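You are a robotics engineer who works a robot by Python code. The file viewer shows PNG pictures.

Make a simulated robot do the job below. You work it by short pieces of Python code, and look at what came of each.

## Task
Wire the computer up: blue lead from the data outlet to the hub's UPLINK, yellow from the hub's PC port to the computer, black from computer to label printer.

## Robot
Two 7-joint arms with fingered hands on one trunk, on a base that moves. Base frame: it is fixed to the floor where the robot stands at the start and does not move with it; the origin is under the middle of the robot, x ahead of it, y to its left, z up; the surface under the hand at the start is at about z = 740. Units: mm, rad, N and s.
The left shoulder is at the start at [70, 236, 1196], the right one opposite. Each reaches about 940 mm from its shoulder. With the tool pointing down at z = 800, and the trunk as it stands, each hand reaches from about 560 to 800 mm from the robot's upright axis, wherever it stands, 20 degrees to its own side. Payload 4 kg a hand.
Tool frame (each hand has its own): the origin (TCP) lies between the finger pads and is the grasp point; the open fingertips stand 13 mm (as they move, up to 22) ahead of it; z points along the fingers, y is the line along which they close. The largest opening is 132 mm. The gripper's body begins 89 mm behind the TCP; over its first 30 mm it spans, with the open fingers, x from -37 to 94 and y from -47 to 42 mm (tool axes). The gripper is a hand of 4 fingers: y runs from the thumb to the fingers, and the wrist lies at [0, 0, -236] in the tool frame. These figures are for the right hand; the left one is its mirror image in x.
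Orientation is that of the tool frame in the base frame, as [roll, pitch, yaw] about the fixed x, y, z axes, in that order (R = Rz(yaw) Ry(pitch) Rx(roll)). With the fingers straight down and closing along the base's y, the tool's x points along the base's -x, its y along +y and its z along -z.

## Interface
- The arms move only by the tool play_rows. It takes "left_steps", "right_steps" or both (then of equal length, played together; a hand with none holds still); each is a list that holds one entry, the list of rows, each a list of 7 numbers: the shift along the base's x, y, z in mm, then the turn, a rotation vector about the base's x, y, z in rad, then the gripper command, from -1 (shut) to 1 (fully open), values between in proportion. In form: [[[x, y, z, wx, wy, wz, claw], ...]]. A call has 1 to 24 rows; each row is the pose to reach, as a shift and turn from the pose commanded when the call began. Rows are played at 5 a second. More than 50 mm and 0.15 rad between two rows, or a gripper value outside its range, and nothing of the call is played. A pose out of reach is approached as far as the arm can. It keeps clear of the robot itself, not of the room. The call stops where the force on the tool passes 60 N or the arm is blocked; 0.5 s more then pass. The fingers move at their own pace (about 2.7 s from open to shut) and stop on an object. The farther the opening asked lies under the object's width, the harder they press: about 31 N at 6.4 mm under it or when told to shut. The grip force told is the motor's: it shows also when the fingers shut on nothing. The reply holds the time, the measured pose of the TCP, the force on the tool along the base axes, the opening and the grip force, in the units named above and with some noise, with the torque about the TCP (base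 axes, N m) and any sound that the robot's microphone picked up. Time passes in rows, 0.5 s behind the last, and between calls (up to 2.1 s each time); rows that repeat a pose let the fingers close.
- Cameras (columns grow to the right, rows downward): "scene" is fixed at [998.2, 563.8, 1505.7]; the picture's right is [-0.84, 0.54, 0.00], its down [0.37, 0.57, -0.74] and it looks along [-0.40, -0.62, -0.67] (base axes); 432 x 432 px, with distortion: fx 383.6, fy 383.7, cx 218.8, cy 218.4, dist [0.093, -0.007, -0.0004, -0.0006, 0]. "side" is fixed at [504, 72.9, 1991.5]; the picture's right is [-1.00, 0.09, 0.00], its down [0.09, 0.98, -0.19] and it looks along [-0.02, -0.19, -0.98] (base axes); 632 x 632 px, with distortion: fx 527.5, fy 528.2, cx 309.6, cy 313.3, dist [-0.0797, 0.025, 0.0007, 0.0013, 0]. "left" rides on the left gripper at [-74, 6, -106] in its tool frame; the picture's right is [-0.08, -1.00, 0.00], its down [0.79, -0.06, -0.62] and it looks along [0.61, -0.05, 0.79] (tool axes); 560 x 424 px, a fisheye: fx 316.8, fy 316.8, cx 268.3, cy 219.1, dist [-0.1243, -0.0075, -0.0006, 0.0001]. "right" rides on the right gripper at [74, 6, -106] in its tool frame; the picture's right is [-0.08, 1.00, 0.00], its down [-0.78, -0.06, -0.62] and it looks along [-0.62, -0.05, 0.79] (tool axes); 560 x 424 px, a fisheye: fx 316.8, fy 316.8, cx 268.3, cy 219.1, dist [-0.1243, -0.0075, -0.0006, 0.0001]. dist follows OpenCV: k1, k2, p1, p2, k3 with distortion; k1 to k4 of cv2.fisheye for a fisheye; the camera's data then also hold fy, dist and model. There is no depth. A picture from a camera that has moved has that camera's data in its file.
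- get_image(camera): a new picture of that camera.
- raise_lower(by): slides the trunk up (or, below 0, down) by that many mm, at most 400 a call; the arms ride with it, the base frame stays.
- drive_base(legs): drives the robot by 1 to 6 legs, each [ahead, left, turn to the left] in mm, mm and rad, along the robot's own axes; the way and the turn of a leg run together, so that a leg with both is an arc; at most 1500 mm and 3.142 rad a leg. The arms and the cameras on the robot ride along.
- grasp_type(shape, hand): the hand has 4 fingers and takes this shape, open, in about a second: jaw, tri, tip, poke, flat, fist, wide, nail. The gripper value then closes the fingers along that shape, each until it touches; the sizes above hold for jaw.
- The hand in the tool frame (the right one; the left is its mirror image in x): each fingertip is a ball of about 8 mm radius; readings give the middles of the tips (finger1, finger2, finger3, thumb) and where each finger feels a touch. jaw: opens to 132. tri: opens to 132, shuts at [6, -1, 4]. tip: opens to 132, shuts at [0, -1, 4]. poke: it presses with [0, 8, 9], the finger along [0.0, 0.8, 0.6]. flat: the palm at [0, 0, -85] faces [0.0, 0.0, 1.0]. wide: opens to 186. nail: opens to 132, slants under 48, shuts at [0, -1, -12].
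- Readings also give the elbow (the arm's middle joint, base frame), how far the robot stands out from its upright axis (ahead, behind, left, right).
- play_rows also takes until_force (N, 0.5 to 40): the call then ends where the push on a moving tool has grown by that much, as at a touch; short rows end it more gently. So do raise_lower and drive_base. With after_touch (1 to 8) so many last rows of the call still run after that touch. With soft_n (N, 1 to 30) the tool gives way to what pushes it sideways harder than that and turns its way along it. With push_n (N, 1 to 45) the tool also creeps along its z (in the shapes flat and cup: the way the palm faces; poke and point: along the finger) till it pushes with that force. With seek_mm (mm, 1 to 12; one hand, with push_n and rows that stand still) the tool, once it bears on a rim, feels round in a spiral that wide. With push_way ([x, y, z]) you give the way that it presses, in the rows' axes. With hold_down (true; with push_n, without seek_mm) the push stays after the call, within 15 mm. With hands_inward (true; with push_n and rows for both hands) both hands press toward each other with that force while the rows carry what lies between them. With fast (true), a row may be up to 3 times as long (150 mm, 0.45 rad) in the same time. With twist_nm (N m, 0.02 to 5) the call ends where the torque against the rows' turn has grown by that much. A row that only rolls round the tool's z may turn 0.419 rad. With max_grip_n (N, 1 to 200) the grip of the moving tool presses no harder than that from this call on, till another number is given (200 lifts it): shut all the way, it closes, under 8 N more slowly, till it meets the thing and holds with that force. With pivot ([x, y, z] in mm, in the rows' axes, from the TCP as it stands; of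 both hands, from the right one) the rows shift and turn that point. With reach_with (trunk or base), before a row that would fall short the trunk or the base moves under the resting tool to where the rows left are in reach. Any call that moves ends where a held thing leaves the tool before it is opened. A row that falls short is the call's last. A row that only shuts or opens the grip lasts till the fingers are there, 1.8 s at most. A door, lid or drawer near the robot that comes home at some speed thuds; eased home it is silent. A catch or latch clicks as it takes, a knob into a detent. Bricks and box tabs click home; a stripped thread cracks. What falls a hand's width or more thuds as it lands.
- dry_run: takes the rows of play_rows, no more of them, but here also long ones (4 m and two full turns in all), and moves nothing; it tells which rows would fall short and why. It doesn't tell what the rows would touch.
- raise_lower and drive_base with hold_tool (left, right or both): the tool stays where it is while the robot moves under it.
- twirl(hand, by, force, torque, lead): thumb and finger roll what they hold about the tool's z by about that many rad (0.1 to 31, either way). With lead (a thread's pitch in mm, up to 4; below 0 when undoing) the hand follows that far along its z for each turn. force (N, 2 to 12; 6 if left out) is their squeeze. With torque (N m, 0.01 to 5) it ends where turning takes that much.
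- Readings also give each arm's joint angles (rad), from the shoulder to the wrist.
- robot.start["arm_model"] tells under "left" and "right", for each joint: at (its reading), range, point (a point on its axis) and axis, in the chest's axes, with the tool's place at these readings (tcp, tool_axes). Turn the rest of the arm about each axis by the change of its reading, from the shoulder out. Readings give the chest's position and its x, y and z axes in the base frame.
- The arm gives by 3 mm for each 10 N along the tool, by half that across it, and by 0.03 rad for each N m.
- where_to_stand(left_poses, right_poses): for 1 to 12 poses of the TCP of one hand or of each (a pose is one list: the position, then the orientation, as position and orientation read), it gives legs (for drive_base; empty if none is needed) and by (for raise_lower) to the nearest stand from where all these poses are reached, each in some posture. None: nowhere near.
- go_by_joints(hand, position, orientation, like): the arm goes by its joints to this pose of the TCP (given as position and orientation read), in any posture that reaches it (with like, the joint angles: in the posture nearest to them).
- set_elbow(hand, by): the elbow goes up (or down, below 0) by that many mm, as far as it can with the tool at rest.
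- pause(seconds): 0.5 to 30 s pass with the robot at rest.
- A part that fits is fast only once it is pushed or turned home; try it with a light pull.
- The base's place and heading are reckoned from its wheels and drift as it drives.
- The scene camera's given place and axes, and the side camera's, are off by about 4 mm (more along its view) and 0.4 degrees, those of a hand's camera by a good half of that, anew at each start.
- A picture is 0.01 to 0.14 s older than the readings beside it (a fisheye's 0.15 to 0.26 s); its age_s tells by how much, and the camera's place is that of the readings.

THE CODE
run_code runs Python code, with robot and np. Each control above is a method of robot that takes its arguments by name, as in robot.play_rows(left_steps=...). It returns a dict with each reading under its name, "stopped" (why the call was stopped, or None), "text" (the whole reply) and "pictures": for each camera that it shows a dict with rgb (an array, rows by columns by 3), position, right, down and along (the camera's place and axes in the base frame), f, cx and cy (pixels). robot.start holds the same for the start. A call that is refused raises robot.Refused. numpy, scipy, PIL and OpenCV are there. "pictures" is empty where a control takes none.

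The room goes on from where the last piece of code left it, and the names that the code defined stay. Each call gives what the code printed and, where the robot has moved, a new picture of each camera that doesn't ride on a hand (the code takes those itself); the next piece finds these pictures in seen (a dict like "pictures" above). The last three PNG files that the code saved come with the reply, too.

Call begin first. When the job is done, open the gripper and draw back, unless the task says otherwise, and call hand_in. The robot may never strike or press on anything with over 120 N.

Request:
begin()

```text
The code runs in /workdir/runs/start0.
clock: 0.0
left_position: [480.4, -69.5, 1113.7]
left_orientation: [3.14, -0.001, 3.142]
left_wrist_force: [1.5, -0.6, -1.2]
left_ft_torque: [0.01, -0.01, 0.0]
left_finger_gap: 131.9
left_grasp_force: 0.0
left_shape: jaw
left_fingertips: [[-23.2, 74.4, 5.5], [-0.5, 73.0, 5.0], [23.0, 74.5, 5.1], [0.8, -76.1, 3.6]]
left_joint angles: [2.428, -0.061, -1.997, 1.494, -1.157, 0.887, -1.585]
left_elbow: [309.3, 188.3, 1448.1]
right_position: [77.5, -544.9, 1176.5]
right_orientation: [3.141, -0.002, 3.141]
right_wrist_force: [-0.4, 0.1, -0.1]
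right_ft_torque: [0.0, 0.0, -0.03]
right_finger_gap: 132.0
right_grasp_force: 0.1
right_shape: jaw
right_fingertips: [[22.8, 73.9, 5.2], [-0.4, 73.4, 4.4], [-22.7, 74.4, 5.1], [0.2, -74.7, 3.7]]
right_joint angles: [2.541, 0.065, 0.956, 2.154, 1.157, 1.002, 0.367]
right_elbow: [251.5, -284.6, 1493.3]
trunk travel left (down, up): [-675.0, 265.0]
robot x, y, heading: [-0.2, 1.4, 0.002]
stands out: [581.0, 288.0, 297.0, 631.0]
chest position: [2.8, -1.4, 1195.7]
chest axes: [[1.0, 0.0, -0.0024], [0.0, 1.0, 0.0015], [0.0024, -0.0015, 1.0]]
at 0 s; pictures: scene, side
```

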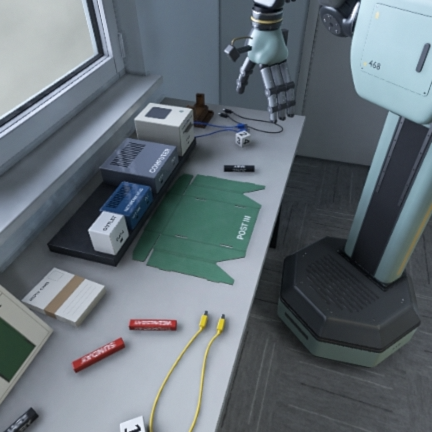

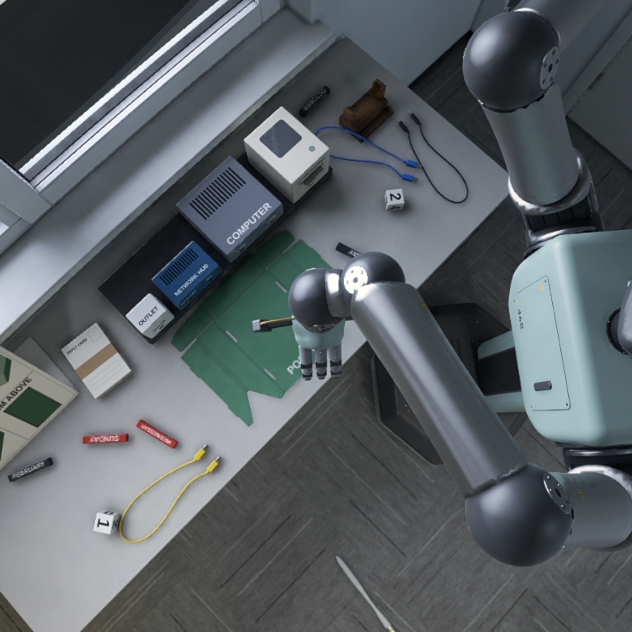

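```python
import numpy as np, cv2, os
from PIL import Image
print(robot.start.keys())
for k,v in robot.start['pictures'].items():
    print(k, {a:b for a,b in v.items() if a!='rgb'})
print(robot.start['arm_model'])
def save(img,name,s=1):
    im=Image.fromarray(img)
    if s!=1: im=im.resize((int(im.width*s),int(im.height*s)),Image.LANCZOS)
    im.save(name)
P=robot.start['pictures']
save(P['scene']['rgb'],'scene.png',3)
save(P['side']['rgb'],'side.png',2)
r=robot.get_image(camera='left')
print(r.keys())
print({a:b for a,b in r['pictures']['left'].items() if a!='rgb'})
save(r['pictures']['left']['rgb'],'left.png',2)
```

```text
dict_keys(['stopped', 'text', 'clock', 'left_position', 'left_orientation', 'left_wrist_force', 'left_ft_torque', 'left_finger_gap', 'left_grasp_force', 'left_shape', 'left_fingertips', 'left_joint angles', 'left_elbow', 'right_position', 'right_orientation', 'right_wrist_force', 'right_ft_torque', 'right_finger_gap', 'right_grasp_force', 'right_shape', 'right_fingertips', 'right_joint angles', 'right_elbow', 'trunk travel left (down, up)', 'robot x, y, heading', 'stands out', 'chest position', 'chest axes', 'pictures', 'arm_model'])
scene {'position': array([ 998.2,  563.8, 1505.7]), 'right': array([-0.8395,  0.5434,  0.    ]), 'down': array([ 0.3664,  0.5661, -0.7385]), 'along': array([-0.4013, -0.62  , -0.6743]), 'f': 383.6, 'cx': 218.8, 'cy': 218.4, 'fy': 383.7, 'dist': array([ 0.093 , -0.007 , -0.0004, -0.0006,  0.    ]), 'model': 'radial', 'age_s': 0.038}
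right {'position': array([   3.5, -537.2, 1282.6]), 'right': array([0.077 , 0.997 , 0.0015]), 'down': array([ 0.785 , -0.0615,  0.6165]), 'along': array([ 0.6148, -0.0462, -0.7874]), 'f': 316.8, 'cx': 268.3, 'cy': 219.1, 'fy': 316.8, 'dist': array([-1.243e-01, -7.500e-03, -6.000e-04,  1.000e-04]), 'model': 'fisheye', 'age_s': 0.172}
left {'position': array([ 553.7,  -63.7, 1218.8]), 'right': array([ 0.0789, -0.9969, -0.002 ]), 'down': array([-0.7837, -0.0634,  0.6179]), 'along': array([-0.616 , -0.0472, -0.7863]), 'f': 316.8, 'cx': 268.3, 'cy': 219.1, 'fy': 316.8, 'dist': array([-1.243e-01, -7.500e-03, -6.000e-04,  1.000e-04]), 'model': 'fisheye', 'age_s': 0.176}
side {'position': array([ 504. ,   72.9, 1991.5]), 'right': array([-0.9961,  0.0884,  0.    ]), 'down': array([ 0.0867,  0.977 , -0.1946]), 'along': array([-0.0172, -0.1938, -0.9809]), 'f': 527.5, 'cx': 309.6, 'cy': 313.3, 'fy': 528.2, 'dist': array([-0.0797,  0.025 ,  0.0007,  0.0013,  0.    ]), 'model': 'radial', 'age_s': 0.033}
{'left': {'at': [2.42758, -0.06039, -1.99666, 1.49453, -1.15698, 0.88715, -1.58476], 'range': [[-1.15192, 2.96706], [-0.40143, 2.56563], [-2.56563, 2.56563], [0.03491, 2.51327], [-1.46608, 1.46608], [-2.00713, 2.00713], [-3.00197, 3.00197]], 'point': [[67.1, 164.1, 0.2], [67.1, 237.4, 0.1], [135.0, 231.2, 78.9], [302.2, 188.2, 253.0], [413.2, -66.8, 206.9], [474.2, -66.0, 157.5], [474.4, -66.1, 102.5]], 'axis': [[0.0, -1.0, 0.0015], [-0.7573, 0.001, 0.653], [-0.6518, 0.0592, -0.756], [0.706, 0.4114, -0.5765], [-0.6289, -0.0102, -0.7774], [-0.0143, 0.9999, -0.0015], [-0.0035, 0.0015, 1.0]], 'slides': [False, False, False, False, False, False, False], 'tcp': [475.1, -66.3, -78.8], 'tool_axes': [[-1.0, -0.0003, -0.0035], [-0.0003, 1.0, -0.0015], [0.0035, -0.0015, -1.0]]}, 'right': {'at':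 [2.54085, 0.0651, 0.95592, 2.15391, 1.1568, 1.00112, 0.36687], 'range': [[-1.15192, 2.96706], [-0.40143, 2.56563], [-2.56563, 2.56563], [0.03491, 2.51327], [-1.46608, 1.46608], [-2.00713, 2.00713], [-3.00197, 3.00197]], 'point': [[67.1, -160.4, 0.7], [67.1, -233.7, 0.8], [125.7, -240.3, 86.7], [246.5, -281.4, 296.1], [47.2, -477.8, 261.4], [71.1, -539.6, 219.3], [71.3, -539.7, 164.3]], 'axis': [[0.0, -1.0, 0.0015], [0.8263, -0.0009, -0.5633], [0.5621, -0.0638, 0.8246], [0.6537, -0.5764, -0.4903], [0.1903, -0.5018, 0.8438], [0.9335, 0.3585, 0.0027], [0.0036, -0.002, -1.0]], 'slides': [False, False, False, False, False, False, False], 'tcp': [71.9, -540.1, -17.1], 'tool_axes': [[-1.0, 0.0002, -0.0036], [0.0002, 1.0, -0.002], [0.0036, -0.002, -1.0]]}}
dict_keys(['stopped', 'text', 'taken', 'pictures'])
{'position': array([ 553.7,  -63.7, 1218.8]), 'right': array([ 0.0789, -0.9969, -0.002 ]), 'down': array([-0.7837, -0.0634,  0.6179]), 'along': array([-0.616 , -0.0472, -0.7863]), 'f': 316.8, 'cx': 268.3, 'cy': 219.1, 'fy': 316.8, 'dist': array([-1.243e-01, -7.500e-03, -6.000e-04,  1.000e-04]), 'model': 'fisheye', 'age_s': 0.176}
at 0 s; pictures: scene.png, side.png, left.png
```

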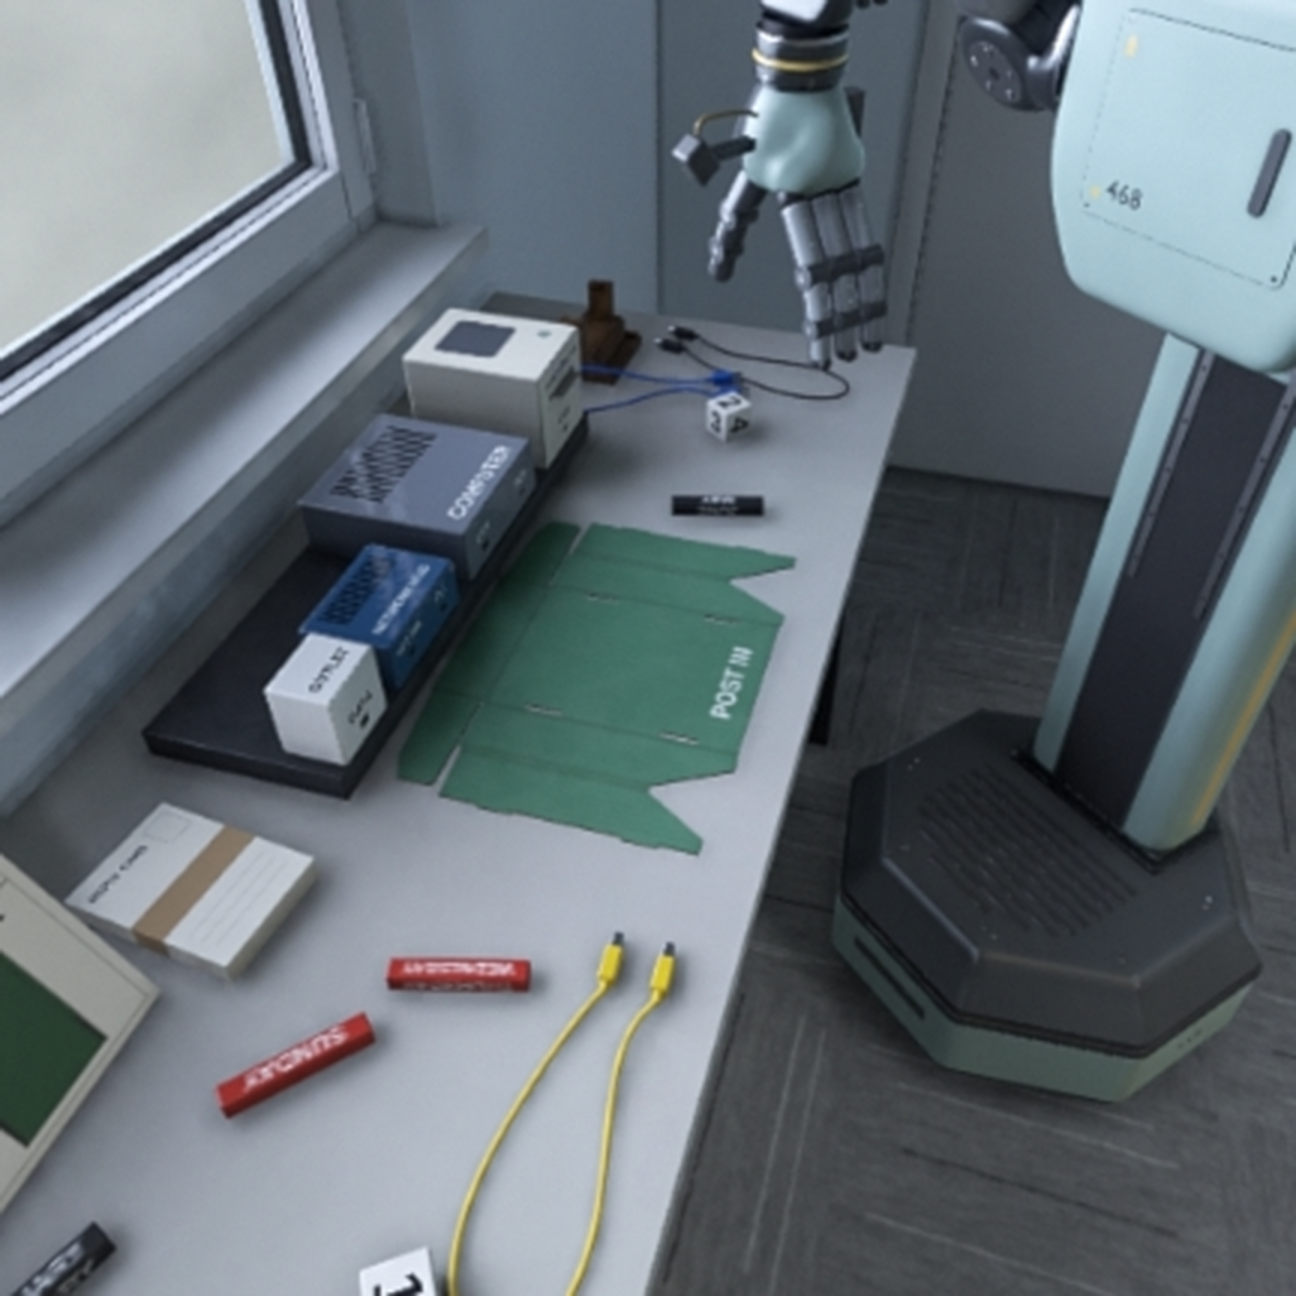

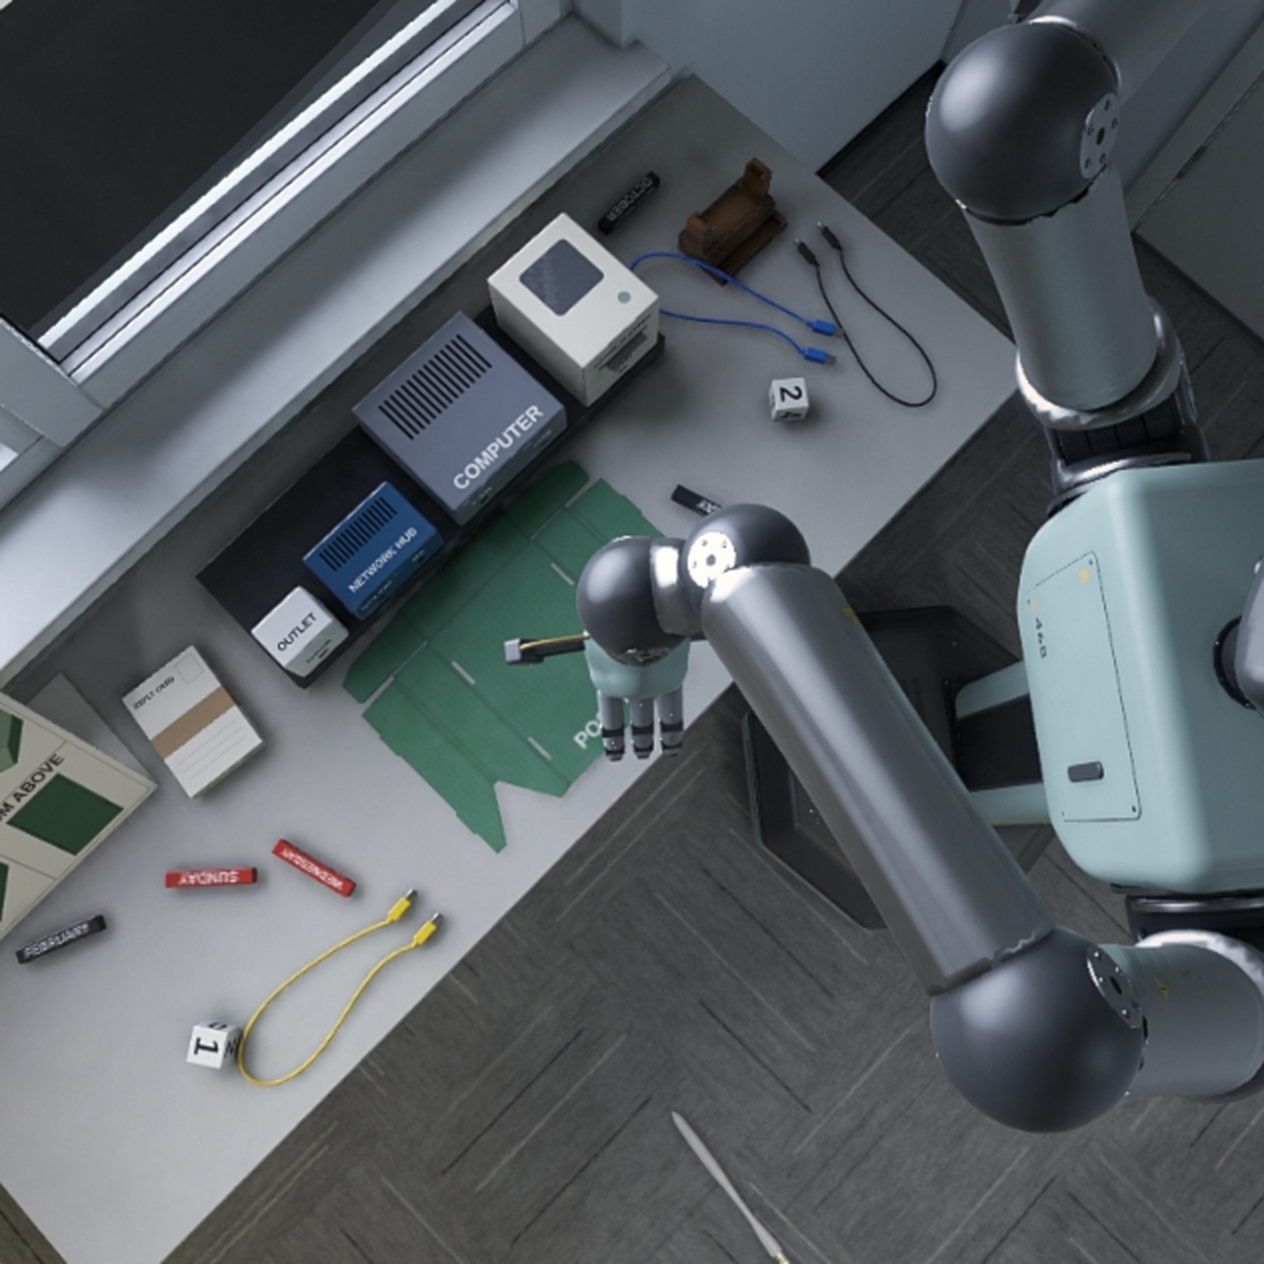

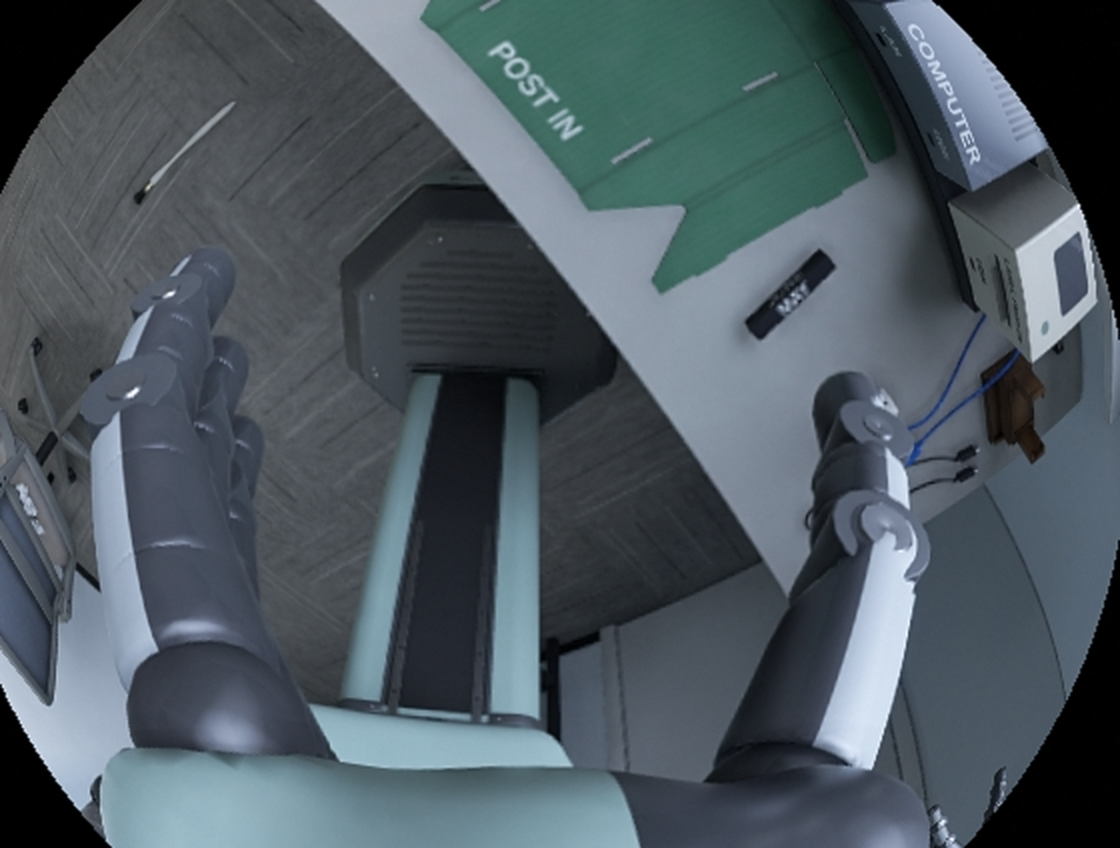

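```python
from scipy.spatial.transform import Rotation as Rot
from PIL import ImageDraw
np.set_printoptions(precision=2,suppress=True,linewidth=150)
def camR(c): 
    R=np.array([c['right'],c['down'],c['along']],float)
    u,s,vt=np.linalg.svd(R); return u@vt
def proj(c,X):
    X=np.asarray(X,float); sh=X.shape[:-1]; X=X.reshape(-1,3)
    p=(X-c['position'])@camR(c).T
    d=c['dist']
    if c['model']=='fisheye':
        r=np.hypot(p[:,0],p[:,1]); th=np.arctan2(r,p[:,2])
        td=th*(1+d[0]*th**2+d[1]*th**4+d[2]*th**6+d[3]*th**8)
        s=td/np.maximum(r,1e-9); x=p[:,0]*s; y=p[:,1]*s
        bad=th>1.45
    else:
        z=np.maximum(p[:,2],1e-6); a=p[:,0]/z; b=p[:,1]/z; r2=a*a+b*b
        k=1+d[0]*r2+d[1]*r2**2+d[4]*r2**3
        x=a*k+2*d[2]*a*b+d[3]*(r2+2*a*a); y=b*k+d[2]*(r2+2*b*b)+2*d[3]*a*b
        bad=(p[:,2]<=0)|(r2>1.5)
    uv=np.stack([c['f']*x+c['cx'],c['fy']*y+c['cy']],-1); uv[bad]=-1000
    return uv.reshape(sh+(2,))
def ray(c,u,v):
    d=c['dist']
    if c['model']=='fisheye':
        x=(u-c['cx'])/c['f']; y=(v-c['cy'])/c['fy']; td=np.hypot(x,y); th=td
        for i in range(30):
            f=th*(1+d[0]*th**2+d[1]*th**4+d[2]*th**6+d[3]*th**8)-td
            df=1+3*d[0]*th**2+5*d[1]*th**4+7*d[2]*th**6+9*d[3]*th**8
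            th-=f/df
        p=np.array([np.sin(th)*x/max(td,1e-9),np.sin(th)*y/max(td,1e-9),np.cos(th)])
    else:
        K=np.array([[c['f'],0,c['cx']],[0,c['fy'],c['cy']],[0,0,1]])
        q=cv2.undistortPoints(np.array([[[u,v]]],float),K,np.array(d,float))[0,0]
        p=np.array([q[0],q[1],1]); p/=np.linalg.norm(p)
    return camR(c).T@p
def onplane(c,u,v,p0,n=(0,0,1)):
    if np.isscalar(p0): p0=[0,0,p0]
    r=ray(c,u,v); n=np.array(n,float)
    t=(np.array(p0)-c['position'])@n/(r@n); return c['position']+t*r
def tri(obs):
    A=np.zeros((3,3));b=np.zeros(3)
    for c,u,v in obs:
        r=ray(c,u,v);M=np.eye(3)-np.outer(r,r);A+=M;b+=M@c['position']
    X=np.linalg.solve(A,b)
    return X,[float(np.round(np.linalg.norm(np.cross(X-c['position'],ray(c,u,v))),2)) for c,u,v in obs]
def rectify(c,o,ex,ey,xr,yr,s=1,grid=None,name=None,gain=1):
    # picture right = ex, picture up = ey ; s px per mm
    xs=np.arange(xr[0],xr[1],1/s); ys=np.arange(yr[1],yr[0],-1/s)
    X=np.array(o,float)+xs[None,:,None]*np.array(ex,float)+ys[:,None,None]*np.array(ey,float)
    uv=proj(c,X).astype(np.float32)
    im=cv2.remap(c['rgb'],uv[...,0],uv[...,1],cv2.INTER_CUBIC)
    if gain!=1: im=(255*(im/255.)**(1/gain)).astype(np.uint8)
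    if grid:
        im=np.ascontiguousarray(im); ov=im.copy()
        for x in np.arange(np.ceil(xr[0]/grid)*grid,xr[1],grid):
            px=int(round((x-xr[0])*s)); cv2.line(ov,(px,0),(px,im.shape[0]),(255,255,0),1)
        for y in np.arange(np.ceil(yr[0]/grid)*grid,yr[1],grid):
            py=int(round((yr[1]-y)*s)); cv2.line(ov,(0,py),(im.shape[1],py),(255,255,0),1)
        im=cv2.addWeighted(im,0.75,ov,0.25,0)
        for x in np.arange(np.ceil(xr[0]/grid)*grid,xr[1],grid):
            px=int(round((x-xr[0])*s)); cv2.putText(im,'%g'%x,(px+2,12),0,0.4,(255,80,80),1)
        for y in np.arange(np.ceil(yr[0]/grid)*grid,yr[1],grid):
            py=int(round((yr[1]-y)*s)); cv2.putText(im,'%g'%y,(2,py-2),0,0.4,(255,80,80),1)
    if name: save(im,name)
    return im
sc,sd=P['scene'],P['side']
e1=onplane(sd,1016/2,385/2,740); e2=onplane(sd,165/2,1260/2,740); print(e1,e2,np.degrees(np.arctan2(*(e2-e1)[[1,0]])))
print(tri([(sc,610/3,963/3),(sd,400/2,909/2)]), tri([(sc,700/3,853/3),(sd,499/2,853/2)]))
for nm,a,b in [('plinthFL top',(350,770),(304,684)),('plinth BL',(143,733),(196,577)),('outlet FL',(323,703),(286,672)),('outlet FR',(373,647),(334,626)),('comp FL',(463,535),(455,511)),('comp FR',(528,440),(565,408)),('prn FL',(537,377),(586,366)),('prn FR',(578,327),(660,297)),('hub FR',(453,563),(440,532))]:
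    print(nm,tri([(sc,a[0]/3,a[1]/3),(sd,b[0]/2,b[1]/2)]))
```

```text
[ -53.88 -444.61  740.  ] [1053.22  499.22  740.  ] 40.44829538719459
(array([762.83, 134.89, 746.46]), [0.58, 0.58]) (array([644.55,  81.62, 738.63]), [1.35, 1.35])
plinthFL top (array([ 857.73, -132.45,  770.58]), [0.52, 0.52])
plinth BL (array([ 988.7 , -275.99,  765.18]), [0.02, 0.02])
outlet FL (array([ 859.61, -137.24,  846.3 ]), [3.96, 3.96])
outlet FR (array([ 801.63, -183.07,  844.86]), [0.92, 0.92])
comp FL (array([ 659.88, -308.49,  828.89]), [0.34, 0.34])
comp FR (array([ 524.68, -423.09,  830.76]), [0.83, 0.83])
prn FL (array([ 495.93, -447.66,  886.21]), [0.46, 0.46])
prn FR (array([ 402.88, -524.1 ,  886.57]), [1.54, 1.54])
hub FR (array([ 680.96, -289.43,  815.43]), [0.18, 0.18])
at 0 s; pictures: none, as the robot has not moved
```

```python
ang=np.radians(40.3)
V=np.array([np.cos(ang),np.sin(ang),0]); U=np.array([np.sin(ang),-np.cos(ang),0]); Z=np.array([0,0,1.])
D=np.array([U,V,Z]).T  # desk->base
def toD(X): return np.asarray(X,float)@D
def toB(x): return D@np.asarray(x,float)
rectify(sd,[0,0,742],-V,U,(-1200,450),(200,950),s=0.9,grid=100,name='map.png')
rectify(sd,[0,0,744],-V,U,(-50,400),(280,800),s=2.4,grid=50,name='map2.png',gain=1.3)
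rectify(sd,[0,0,744],-V,U,(-1050,-600),(280,600),s=2.4,grid=50,name='map3.png')
```

```text
at 0 s; pictures: map.png, map2.png, map3.png
```

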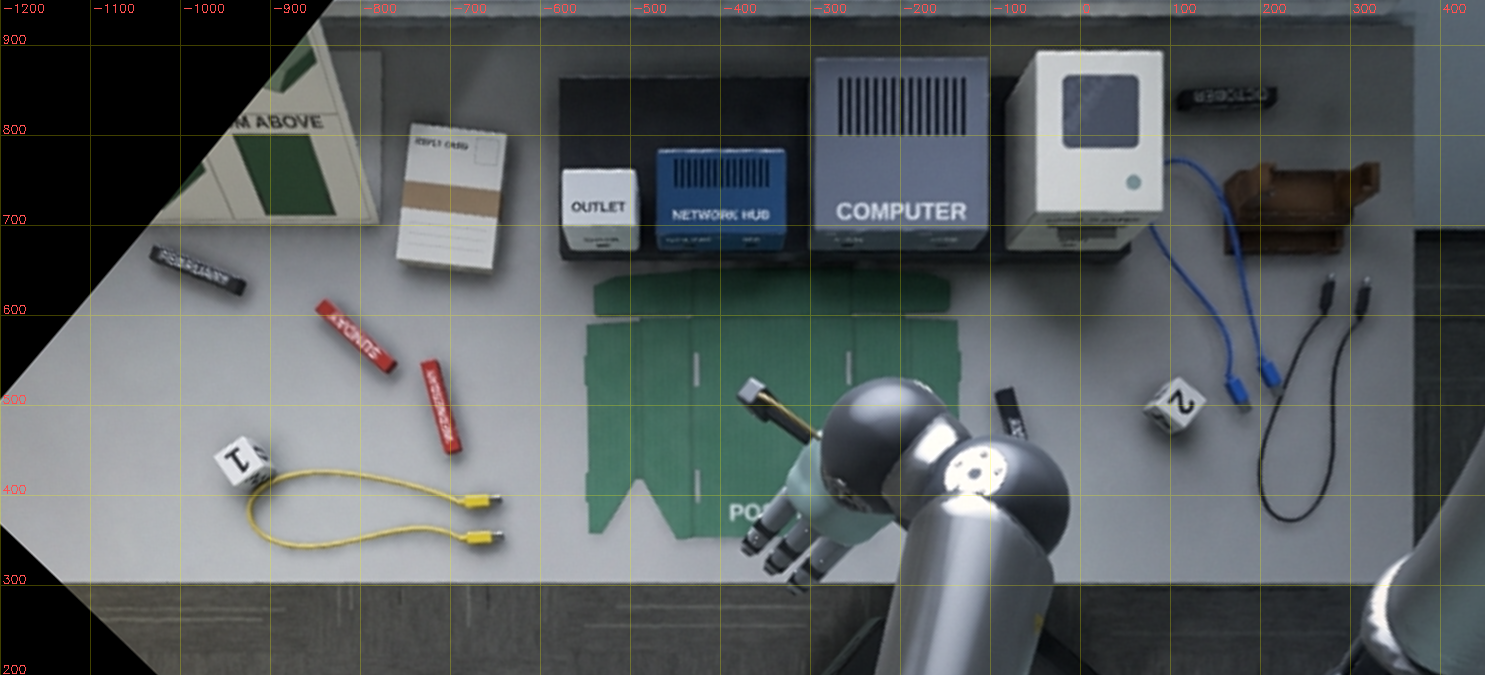

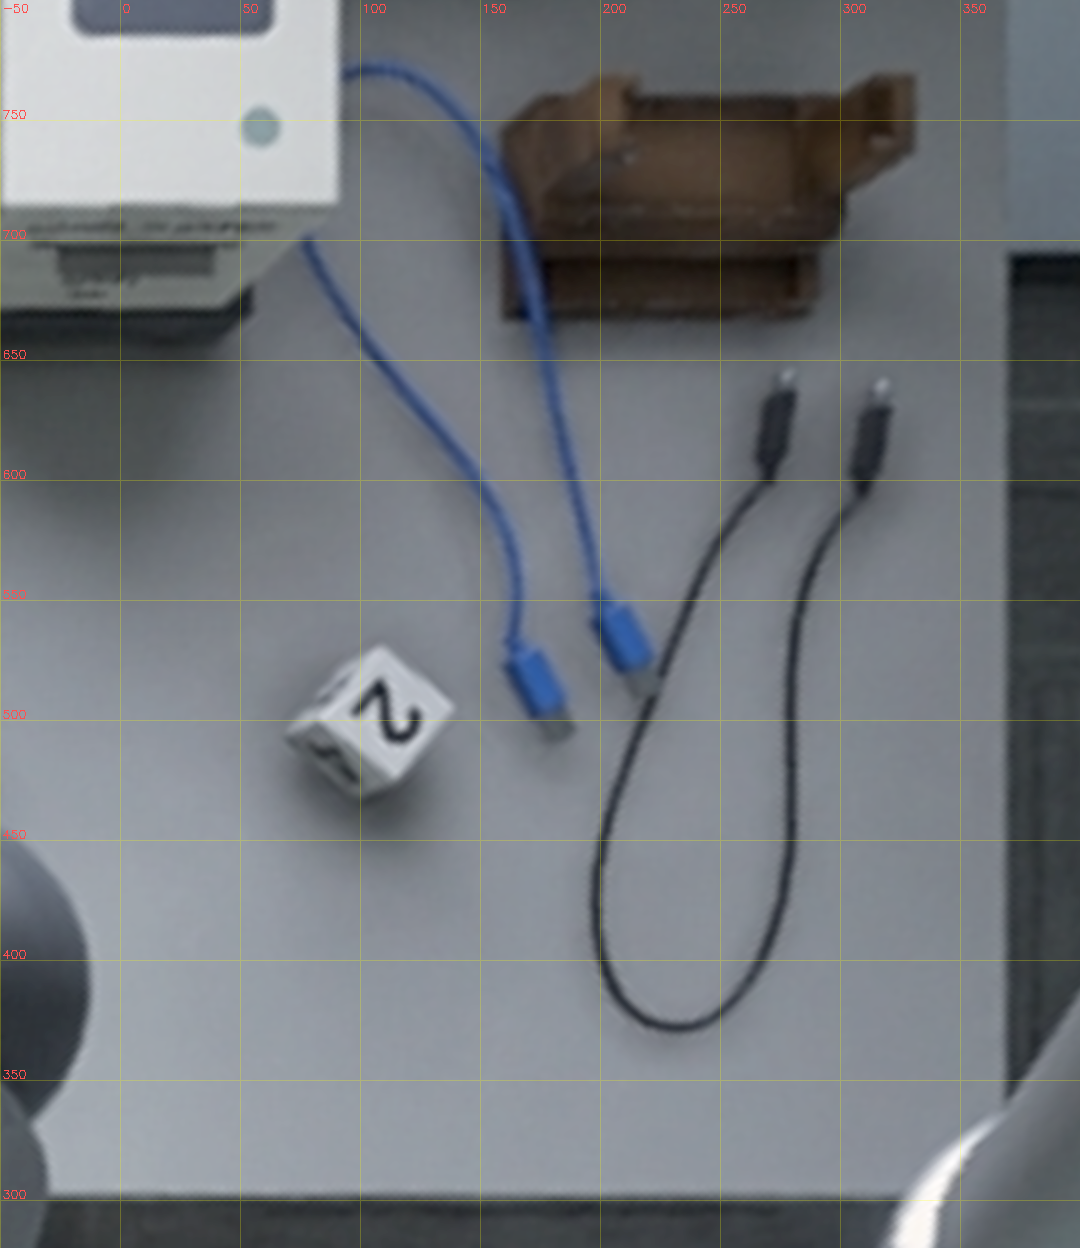

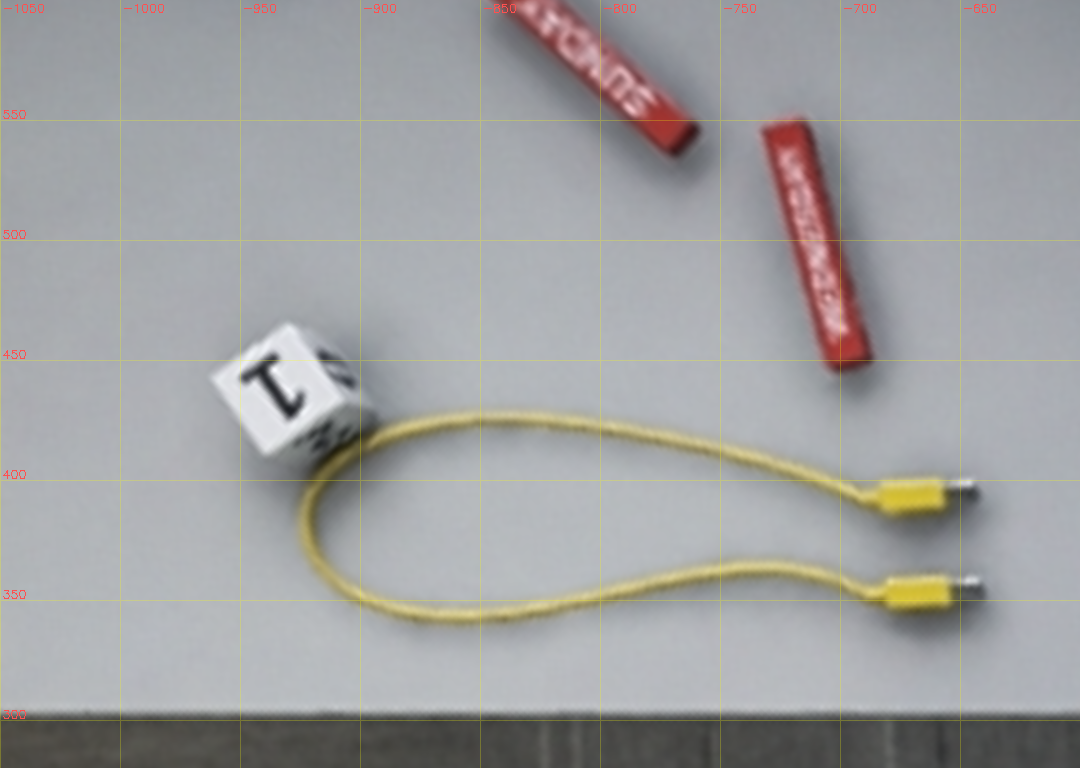

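```python
for nm,p in [('wall corner',(940,62)),('wall',(822,172)),('door',(1137,235)),('door2',(1262,338)),('brush',(675,1112))]:
    print(nm,toD(onplane(sd,p[0]/2,p[1]/2,0)))
for nm,p in [('door',(890,467)),('door2',(1108,497)),('leg',(820,742))]:
    print(nm,toD(onplane(sc,p[0]/3,p[1]/3,0)))
r=robot.get_image(camera='right'); save(r['pictures']['right']['rgb'],'right.png',2)
r=robot.grasp_type(shape='tip',hand='left'); print(r['text'])
c=robot.get_image(camera='left')['pictures']['left']; save(c['rgb'],'l1.png',2)
```

```text
wall corner [  939.28 -1259.05    -0.  ]
wall [ 936.4  -861.22    0.  ]
door [  360.01 -1234.82     0.  ]
door2 [   21.3  -1239.07     0.  ]
brush [-143.75  709.72   -0.  ]
door [  356.11 -1237.84     0.  ]
door2 [ -126.75 -1249.38     0.  ]
leg [ 345.18 -316.94    0.  ]
clock: 0.9
left_position: [480.0, -69.5, 1114.0]
left_orientation: [3.138, -0.001, 3.142]
left_wrist_force: [0.8, 0.2, -0.2]
left_ft_torque: [0.0, 0.01, 0.01]
left_finger_gap: 132.0
left_grasp_force: 0.0
left_shape: tip
left_fingertips: [[-22.3, 100.3, -9.0], [-0.5, 73.0, 5.0], [22.8, 100.1, -8.9], [-0.2, -75.9, 3.3]]
left_joint angles: [2.428, -0.061, -1.997, 1.494, -1.159, 0.89, -1.585]
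left_elbow: [305.8, 186.6, 1447.3]
right_position: [77.1, -545.1, 1176.6]
right_orientation: [3.141, -0.002, 3.141]
right_wrist_force: [0.1, 0.0, 0.5]
right_ft_torque: [0.02, -0.03, 0.01]
right_finger_gap: 132.0
right_grasp_force: 0.1
right_shape: jaw
right_fingertips: [[22.8, 73.9, 5.2], [-0.4, 73.4, 4.4], [-22.7, 74.4, 5.1], [0.2, -74.7, 3.7]]
right_joint angles: [2.541, 0.066, 0.956, 2.152, 1.157, 1.002, 0.367]
right_elbow: [251.5, -284.6, 1493.3]
trunk travel left (down, up): [-675.0, 265.0]
robot x, y, heading: [-0.2, 1.4, 0.002]
stands out: [581.0, 288.0, 297.0, 631.0]
chest position: [2.8, -1.5, 1195.7]
chest axes: [[1.0, 0.0, -0.0024], [0.0, 1.0, 0.0016], [0.0024, -0.0016, 1.0]]
at 1 s; pictures: scene, side, right.png, l1.png
```

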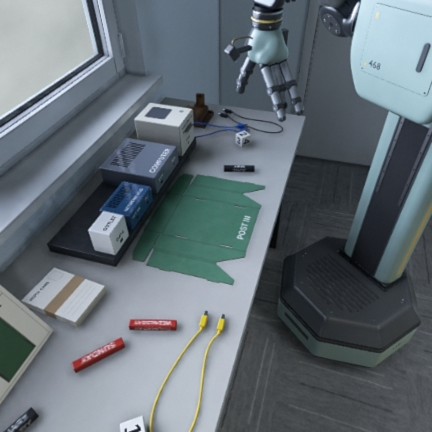

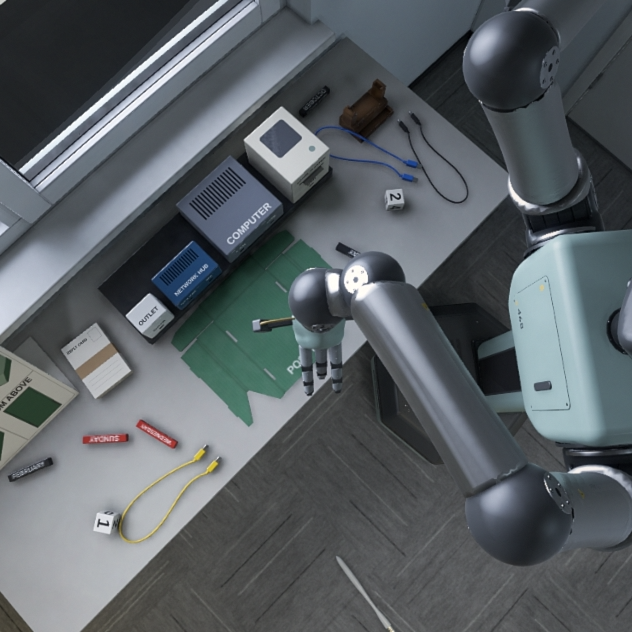

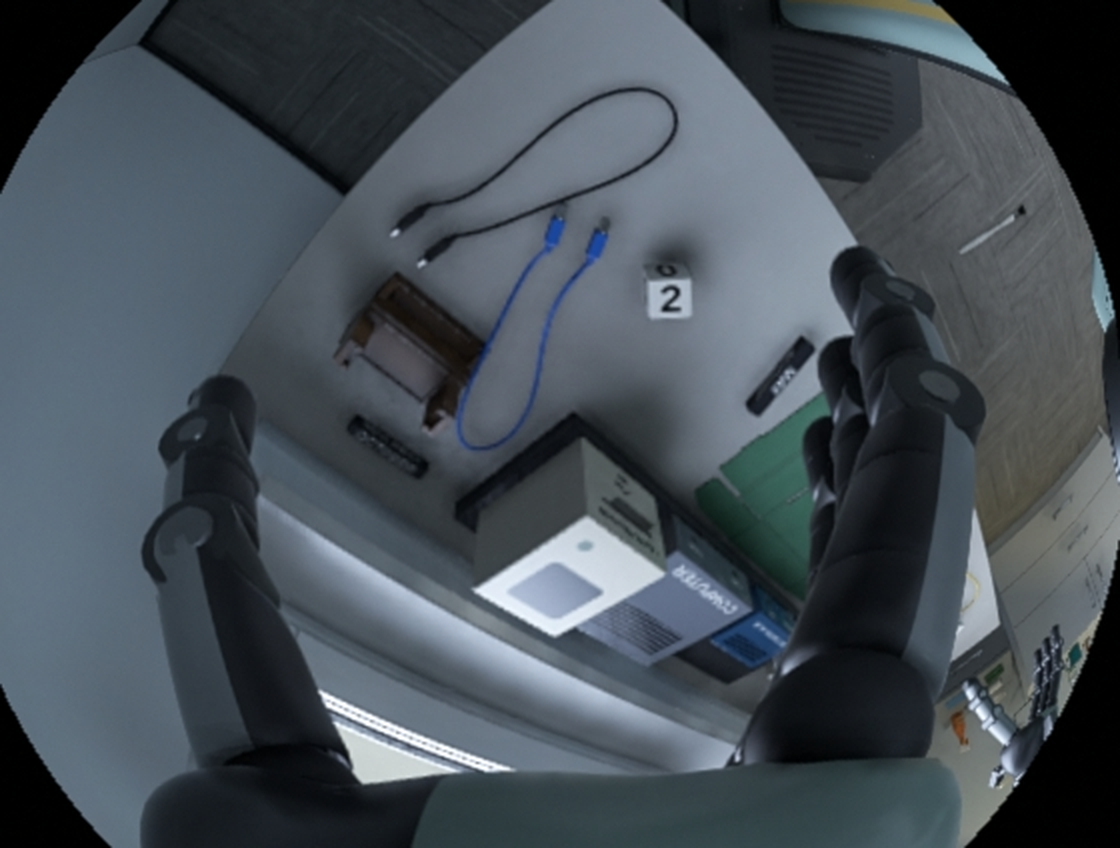

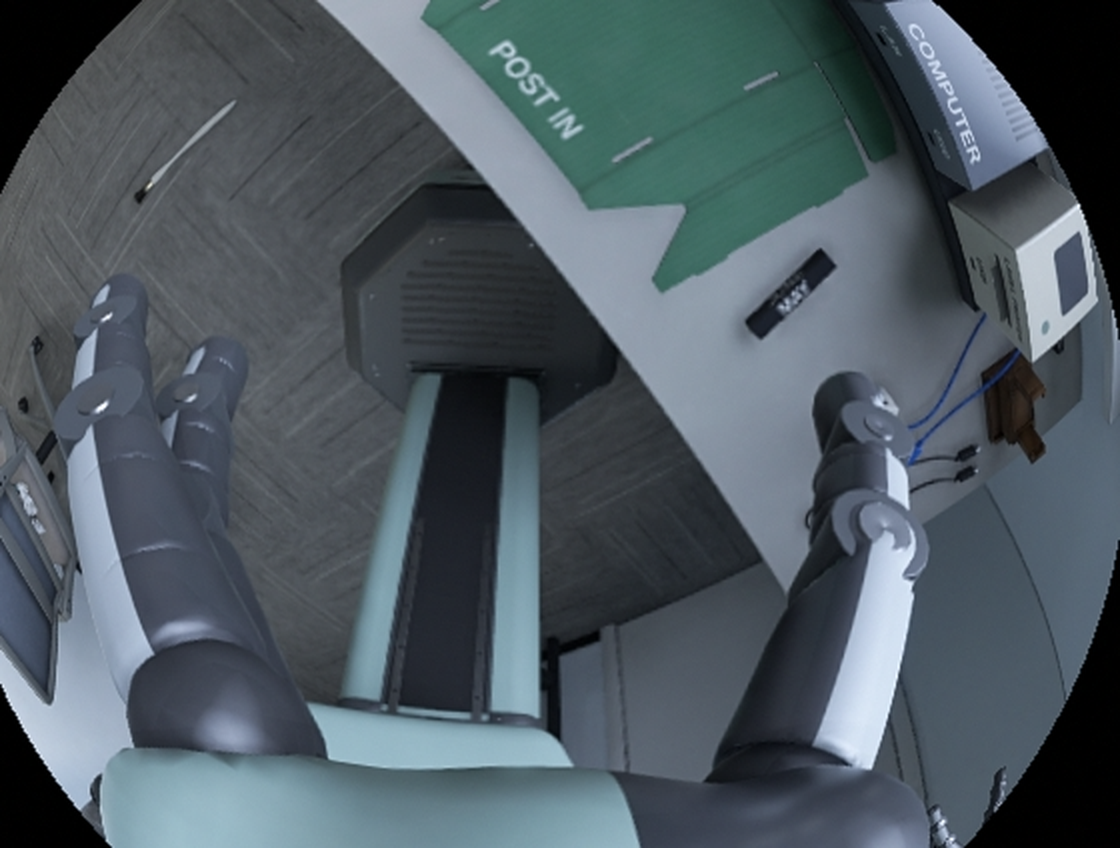

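```python
AM=robot.start['arm_model']
S=None
def upd(r):
    global S
    if 'left_position' in r: S=r
    return r
def fk_chest(h,q,allpts=False):
    m=AM[h]; R=np.eye(3); t=np.zeros(3); pts=[]; axs=[]
    for i in range(7):
        ax=np.array(m['axis'][i]); ax=ax/np.linalg.norm(ax); p=np.array(m['point'][i])
        pts.append(R@p+t); axs.append(R@ax)
        Ri=Rot.from_rotvec(ax*(q[i]-m['at'][i])).as_matrix()
        t=t+R@(p-Ri@p); R=R@Ri
    pos=R@np.array(m['tcp'])+t; Rt=R@np.array(m['tool_axes']).T
    return (pos,Rt,np.array(pts),np.array(axs)) if allpts else (pos,Rt)
def chest(): return np.array(S['chest position']),np.array(S['chest axes']).T
def pose(h): return np.array(S[h+'_position']),Rot.from_euler('xyz',S[h+'_orientation']).as_matrix()
r=upd(robot.drive_base(legs=[[0,0,-0.869]])); print(r['text'])
for h in ['left','right']:
    p,R=fk_chest(h,S[h+'_joint angles']); cp,cR=chest()
    print(cp+cR@p, pose(h)[0], Rot.from_matrix((cR@R).T@pose(h)[1]).as_rotvec())
```

```text
clock: 3.4
left_position: [259.4, -409.7, 1113.7]
left_orientation: [3.139, -0.001, 2.28]
left_wrist_force: [0.2, 0.3, -0.1]
left_ft_torque: [-0.01, -0.03, 0.01]
left_finger_gap: 132.0
left_grasp_force: 0.0
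left_shape: tip
left_fingertips: [[-22.5, 101.5, -10.0], [-0.5, 73.0, 5.0], [23.6, 101.1, -10.3], [-0.6, -76.0, 4.4]]
left_joint angles: [2.429, -0.061, -1.998, 1.494, -1.159, 0.89, -1.587]
left_elbow: [341.4, -111.2, 1449.9]
right_position: [-362.4, -413.4, 1176.1]
right_orientation: [3.14, -0.001, 2.279]
right_wrist_force: [0.4, 1.0, -0.1]
right_ft_torque: [-0.01, 0.02, 0.0]
right_finger_gap: 132.0
right_grasp_force: 0.1
right_shape: jaw
right_fingertips: [[22.8, 73.9, 5.2], [-0.4, 73.4, 4.4], [-22.7, 74.4, 5.1], [0.2, -74.7, 3.7]]
right_joint angles: [2.541, 0.063, 0.956, 2.155, 1.157, 1.004, 0.368]
right_elbow: [-52.9, -373.9, 1489.2]
trunk travel left (down, up): [-675.0, 265.0]
robot x, y, heading: [1.8, -0.2, -0.862]
stands out: [580.0, 288.0, 296.0, 631.0]
chest position: [-0.4, -4.0, 1195.4]
chest axes: [[0.6511, -0.7589, -0.0021], [0.759, 0.6511, 0.0021], [-0.0002, -0.003, 1.0]]
[ 259.04 -406.84 1115.8 ] [ 259.4 -409.7 1113.7] [0. 0. 0.]
[-362.65 -409.74 1177.24] [-362.4 -413.4 1176.1] [0. 0. 0.]
at 3 s; pictures: scene, side
```

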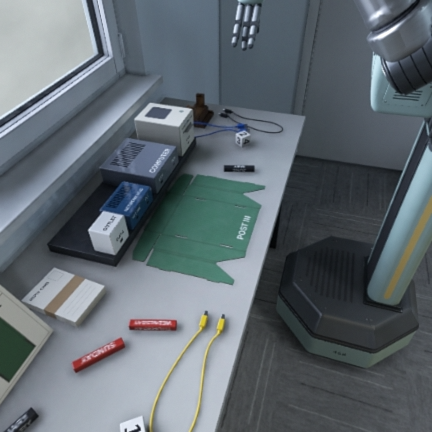

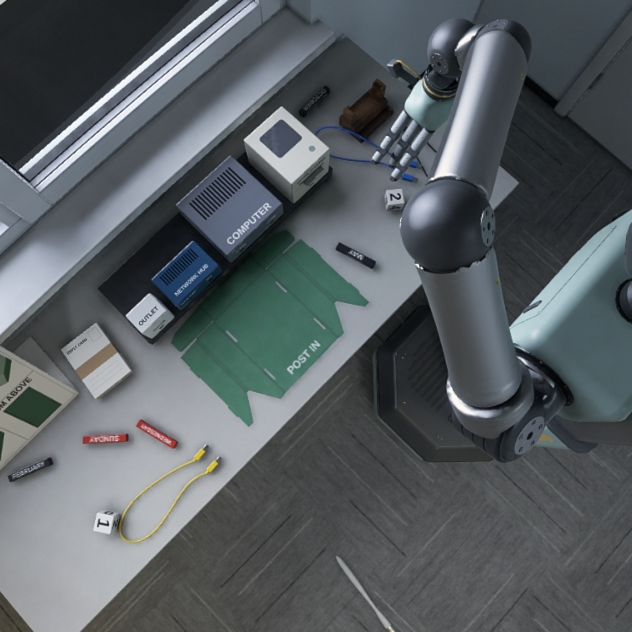

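```python
from scipy.optimize import least_squares
def toolR(h,psi,th,cam='back'):
    # in desk axes; psi heading of plug (deg), th tilt from vertical toward that heading (deg)
    psi,th=np.radians([psi,th]); d=np.array([np.cos(psi),np.sin(psi),0])
    z=np.sin(th)*d-np.cos(th)*Z; c=-np.cos(th)*d-np.sin(th)*Z
    if cam!='back': c=-c
    x=c if h=='right' else -c
    return np.array([x,np.cross(z,x),z]).T
def ik(h,p,R,q0,iters=80,center=0.0):
    lo,hi=np.array(AM[h]['range']).T; q=np.clip(np.array(q0,float),lo,hi); mid=(lo+hi)/2; half=(hi-lo)/2
    for it in range(iters):
        pos,Rt,pts,axs=fk_chest(h,q,True)
        e=np.r_[(p-pos)/300,Rot.from_matrix(R@Rt.T).as_rotvec()]
        J=np.vstack([np.cross(axs,pos-pts).T/300,axs.T])
        Ji=J.T@np.linalg.inv(J@J.T+1e-4*np.eye(6)); dq=Ji@e
        if center and it<iters-8:
            u=(q-mid)/half; dq+=(np.eye(7)-Ji@J)@(-center*u**5)
        m=np.abs(dq).max()
        if m>0.4: dq*=0.4/m
        q=np.clip(q+dq,lo,hi)
        if not center and np.linalg.norm(e)<1e-4: break
    pos,Rt,pts,axs=fk_chest(h,q,True)
    err=np.linalg.norm(np.r_[(p-pos)/300,Rot.from_matrix(R@Rt.T).as_rotvec()])
    return q,err,np.min(np.minimum(q-lo,hi-q)),pts
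rng=np.random.default_rng(0)
def iks(h,p,R,n=8):
    lo,hi=np.array(AM[h]['range']).T; out=[]
    for i in range(n):
        q,e,m,pts=ik(h,p,R,rng.uniform(lo,hi),50,0.5)
        if e<3e-3 and not any(np.abs(q-o[1]).max()<0.4 for o in out): out.append((m,q,pts[3]))
    return sorted(out,key=lambda o:-o[0])
import time; t0=time.time()
for dz in [0,-200]:
  for a in [450,600]:
    for b in [250,50]:
        o=iks('left',np.array([a,b,790-1196-dz]),toolR('left',0,30))
        print(dz,a,b,[(round(m,2),q.round(1).tolist(),e.round().tolist()) for m,q,e in o[:3]])
print(time.time()-t0)
```

```text
0 450 250 [(np.float64(0.2), [1.1, 1.1, -1.6, 2.3, -1.1, -0.9, 1.0], [232.0, 534.0, -80.0]), (np.float64(0.17), [-0.3, -0.0, 0.0, 2.3, 0.2, -1.5, -1.7], [2.0, 233.0, -343.0])]
0 450 50 []
0 600 250 [(np.float64(0.44), [1.2, 0.9, -1.5, 1.8, -1.0, -0.7, 0.7], [290.0, 492.0, -85.0]), (np.float64(0.36), [0.2, -0.0, 0.2, 1.9, -0.6, -1.5, -1.1], [162.0, 229.0, -336.0])]
0 600 50 [(np.float64(0.45), [0.4, 0.1, -0.6, 1.8, -0.1, -1.6, -0.8], [213.0, 259.0, -316.0]), (np.float64(0.29), [1.4, 0.3, -1.8, 1.7, -1.2, -0.7, 1.2], [400.0, 324.0, -56.0])]
-200 450 250 []
-200 450 50 [(np.float64(0.17), [2.3, 0.2, -2.0, 2.3, -1.2, -0.1, 2.1], [339.0, 285.0, 214.0])]
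-200 600 250 [(np.float64(0.22), [2.0, 0.9, -1.9, 2.0, -1.2, -0.2, 1.1], [294.0, 487.0, 88.0]), (np.float64(0.15), [-0.8, 2.4, 0.7, 2.0, -0.9, -0.1, 1.2], [279.0, 451.0, 176.0])]
-200 600 50 [(np.float64(0.27), [2.1, 0.3, -2.0, 1.8, -1.2, -0.1, 1.5], [374.0, 310.0, 149.0])]
1.8649723529815674
at 3 s; pictures: none, as the robot has not moved
```

```python
def poseD(h):
    p,R=pose(h); return toD(p),D.T@R
def brief(h):
    p,R=poseD(h); z=R[:,2]
    print(h,'pos',p.round(1),'z',z.round(3),'y',R[:,1].round(3),'F',toD(S[h+'_wrist_force']).round(1),'gap',S[h+'_finger_gap'],'grip',S[h+'_grasp_force'],'q',np.round(S[h+'_joint angles'],2),'elb',toD(S[h+'_elbow']).round(0),'stop',S['stopped'])
def tochest(p,R):
    cp,cR=chest(); return cR.T@(toB(p)-cp),cR.T@D@R
def goj(h,p,R,like=None):
    kw={} if like is None else {'like':[float(x) for x in like]}
    r=upd(robot.go_by_joints(hand=h,position=toB(p).tolist(),orientation=Rot.from_matrix(D@R).as_euler('xyz').tolist(),**kw))
    CMD[h]=(np.array(p,float),np.array(R)); brief(h); return r
CMD={h:poseD(h) for h in ['left','right']}
CLAW={'left':1.0,'right':1.0}
def snap(h,name=None,s=2,gain=1.0):
    c=robot.get_image(camera=h)['pictures'][h]
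    if name:
        im=c['rgb']
        if gain!=1: im=(255*(im/255.)**(1/gain)).astype(np.uint8)
        save(im,name,s)
    return c
p=np.array([530,320,1000.]);R=toolR('left',0,35)
o=iks('left',*tochest(p,R),n=12); print(o)
```

```text
[(np.float64(0.20262001985582767), array([-0.46,  2.14,  0.45,  2.31, -0.87, -0.22,  1.07]), array([180.56, 522.87, 165.27])), (np.float64(0.15333096782969902), array([ 1.94,  1.25, -1.74,  2.29, -1.31, -0.31,  0.99]), array([197.36, 557.77,  45.35]))]
at 3 s; pictures: none, as the robot has not moved
```

```python
p=np.array([560,300,980.]);R=toolR('left',0,35)
goj('left',p,R,[1.8,1.0,-1.74,2.1,-1.2,-0.4,0.99])
c=snap('left','l1.png')
```

```text
left pos [559.9 299.3 979.6] z [ 0.57  0.   -0.82] y [ 0. -1. -0.] F [ 0.7 -0.4 -0.4] gap 132.0 grip 0.0 q [ 1.83  1.15 -1.69  2.21 -1.28 -0.38  1.01] elb [ 234.  543. 1234.] stop None
at 8 s; pictures: scene, side, l1.png
```

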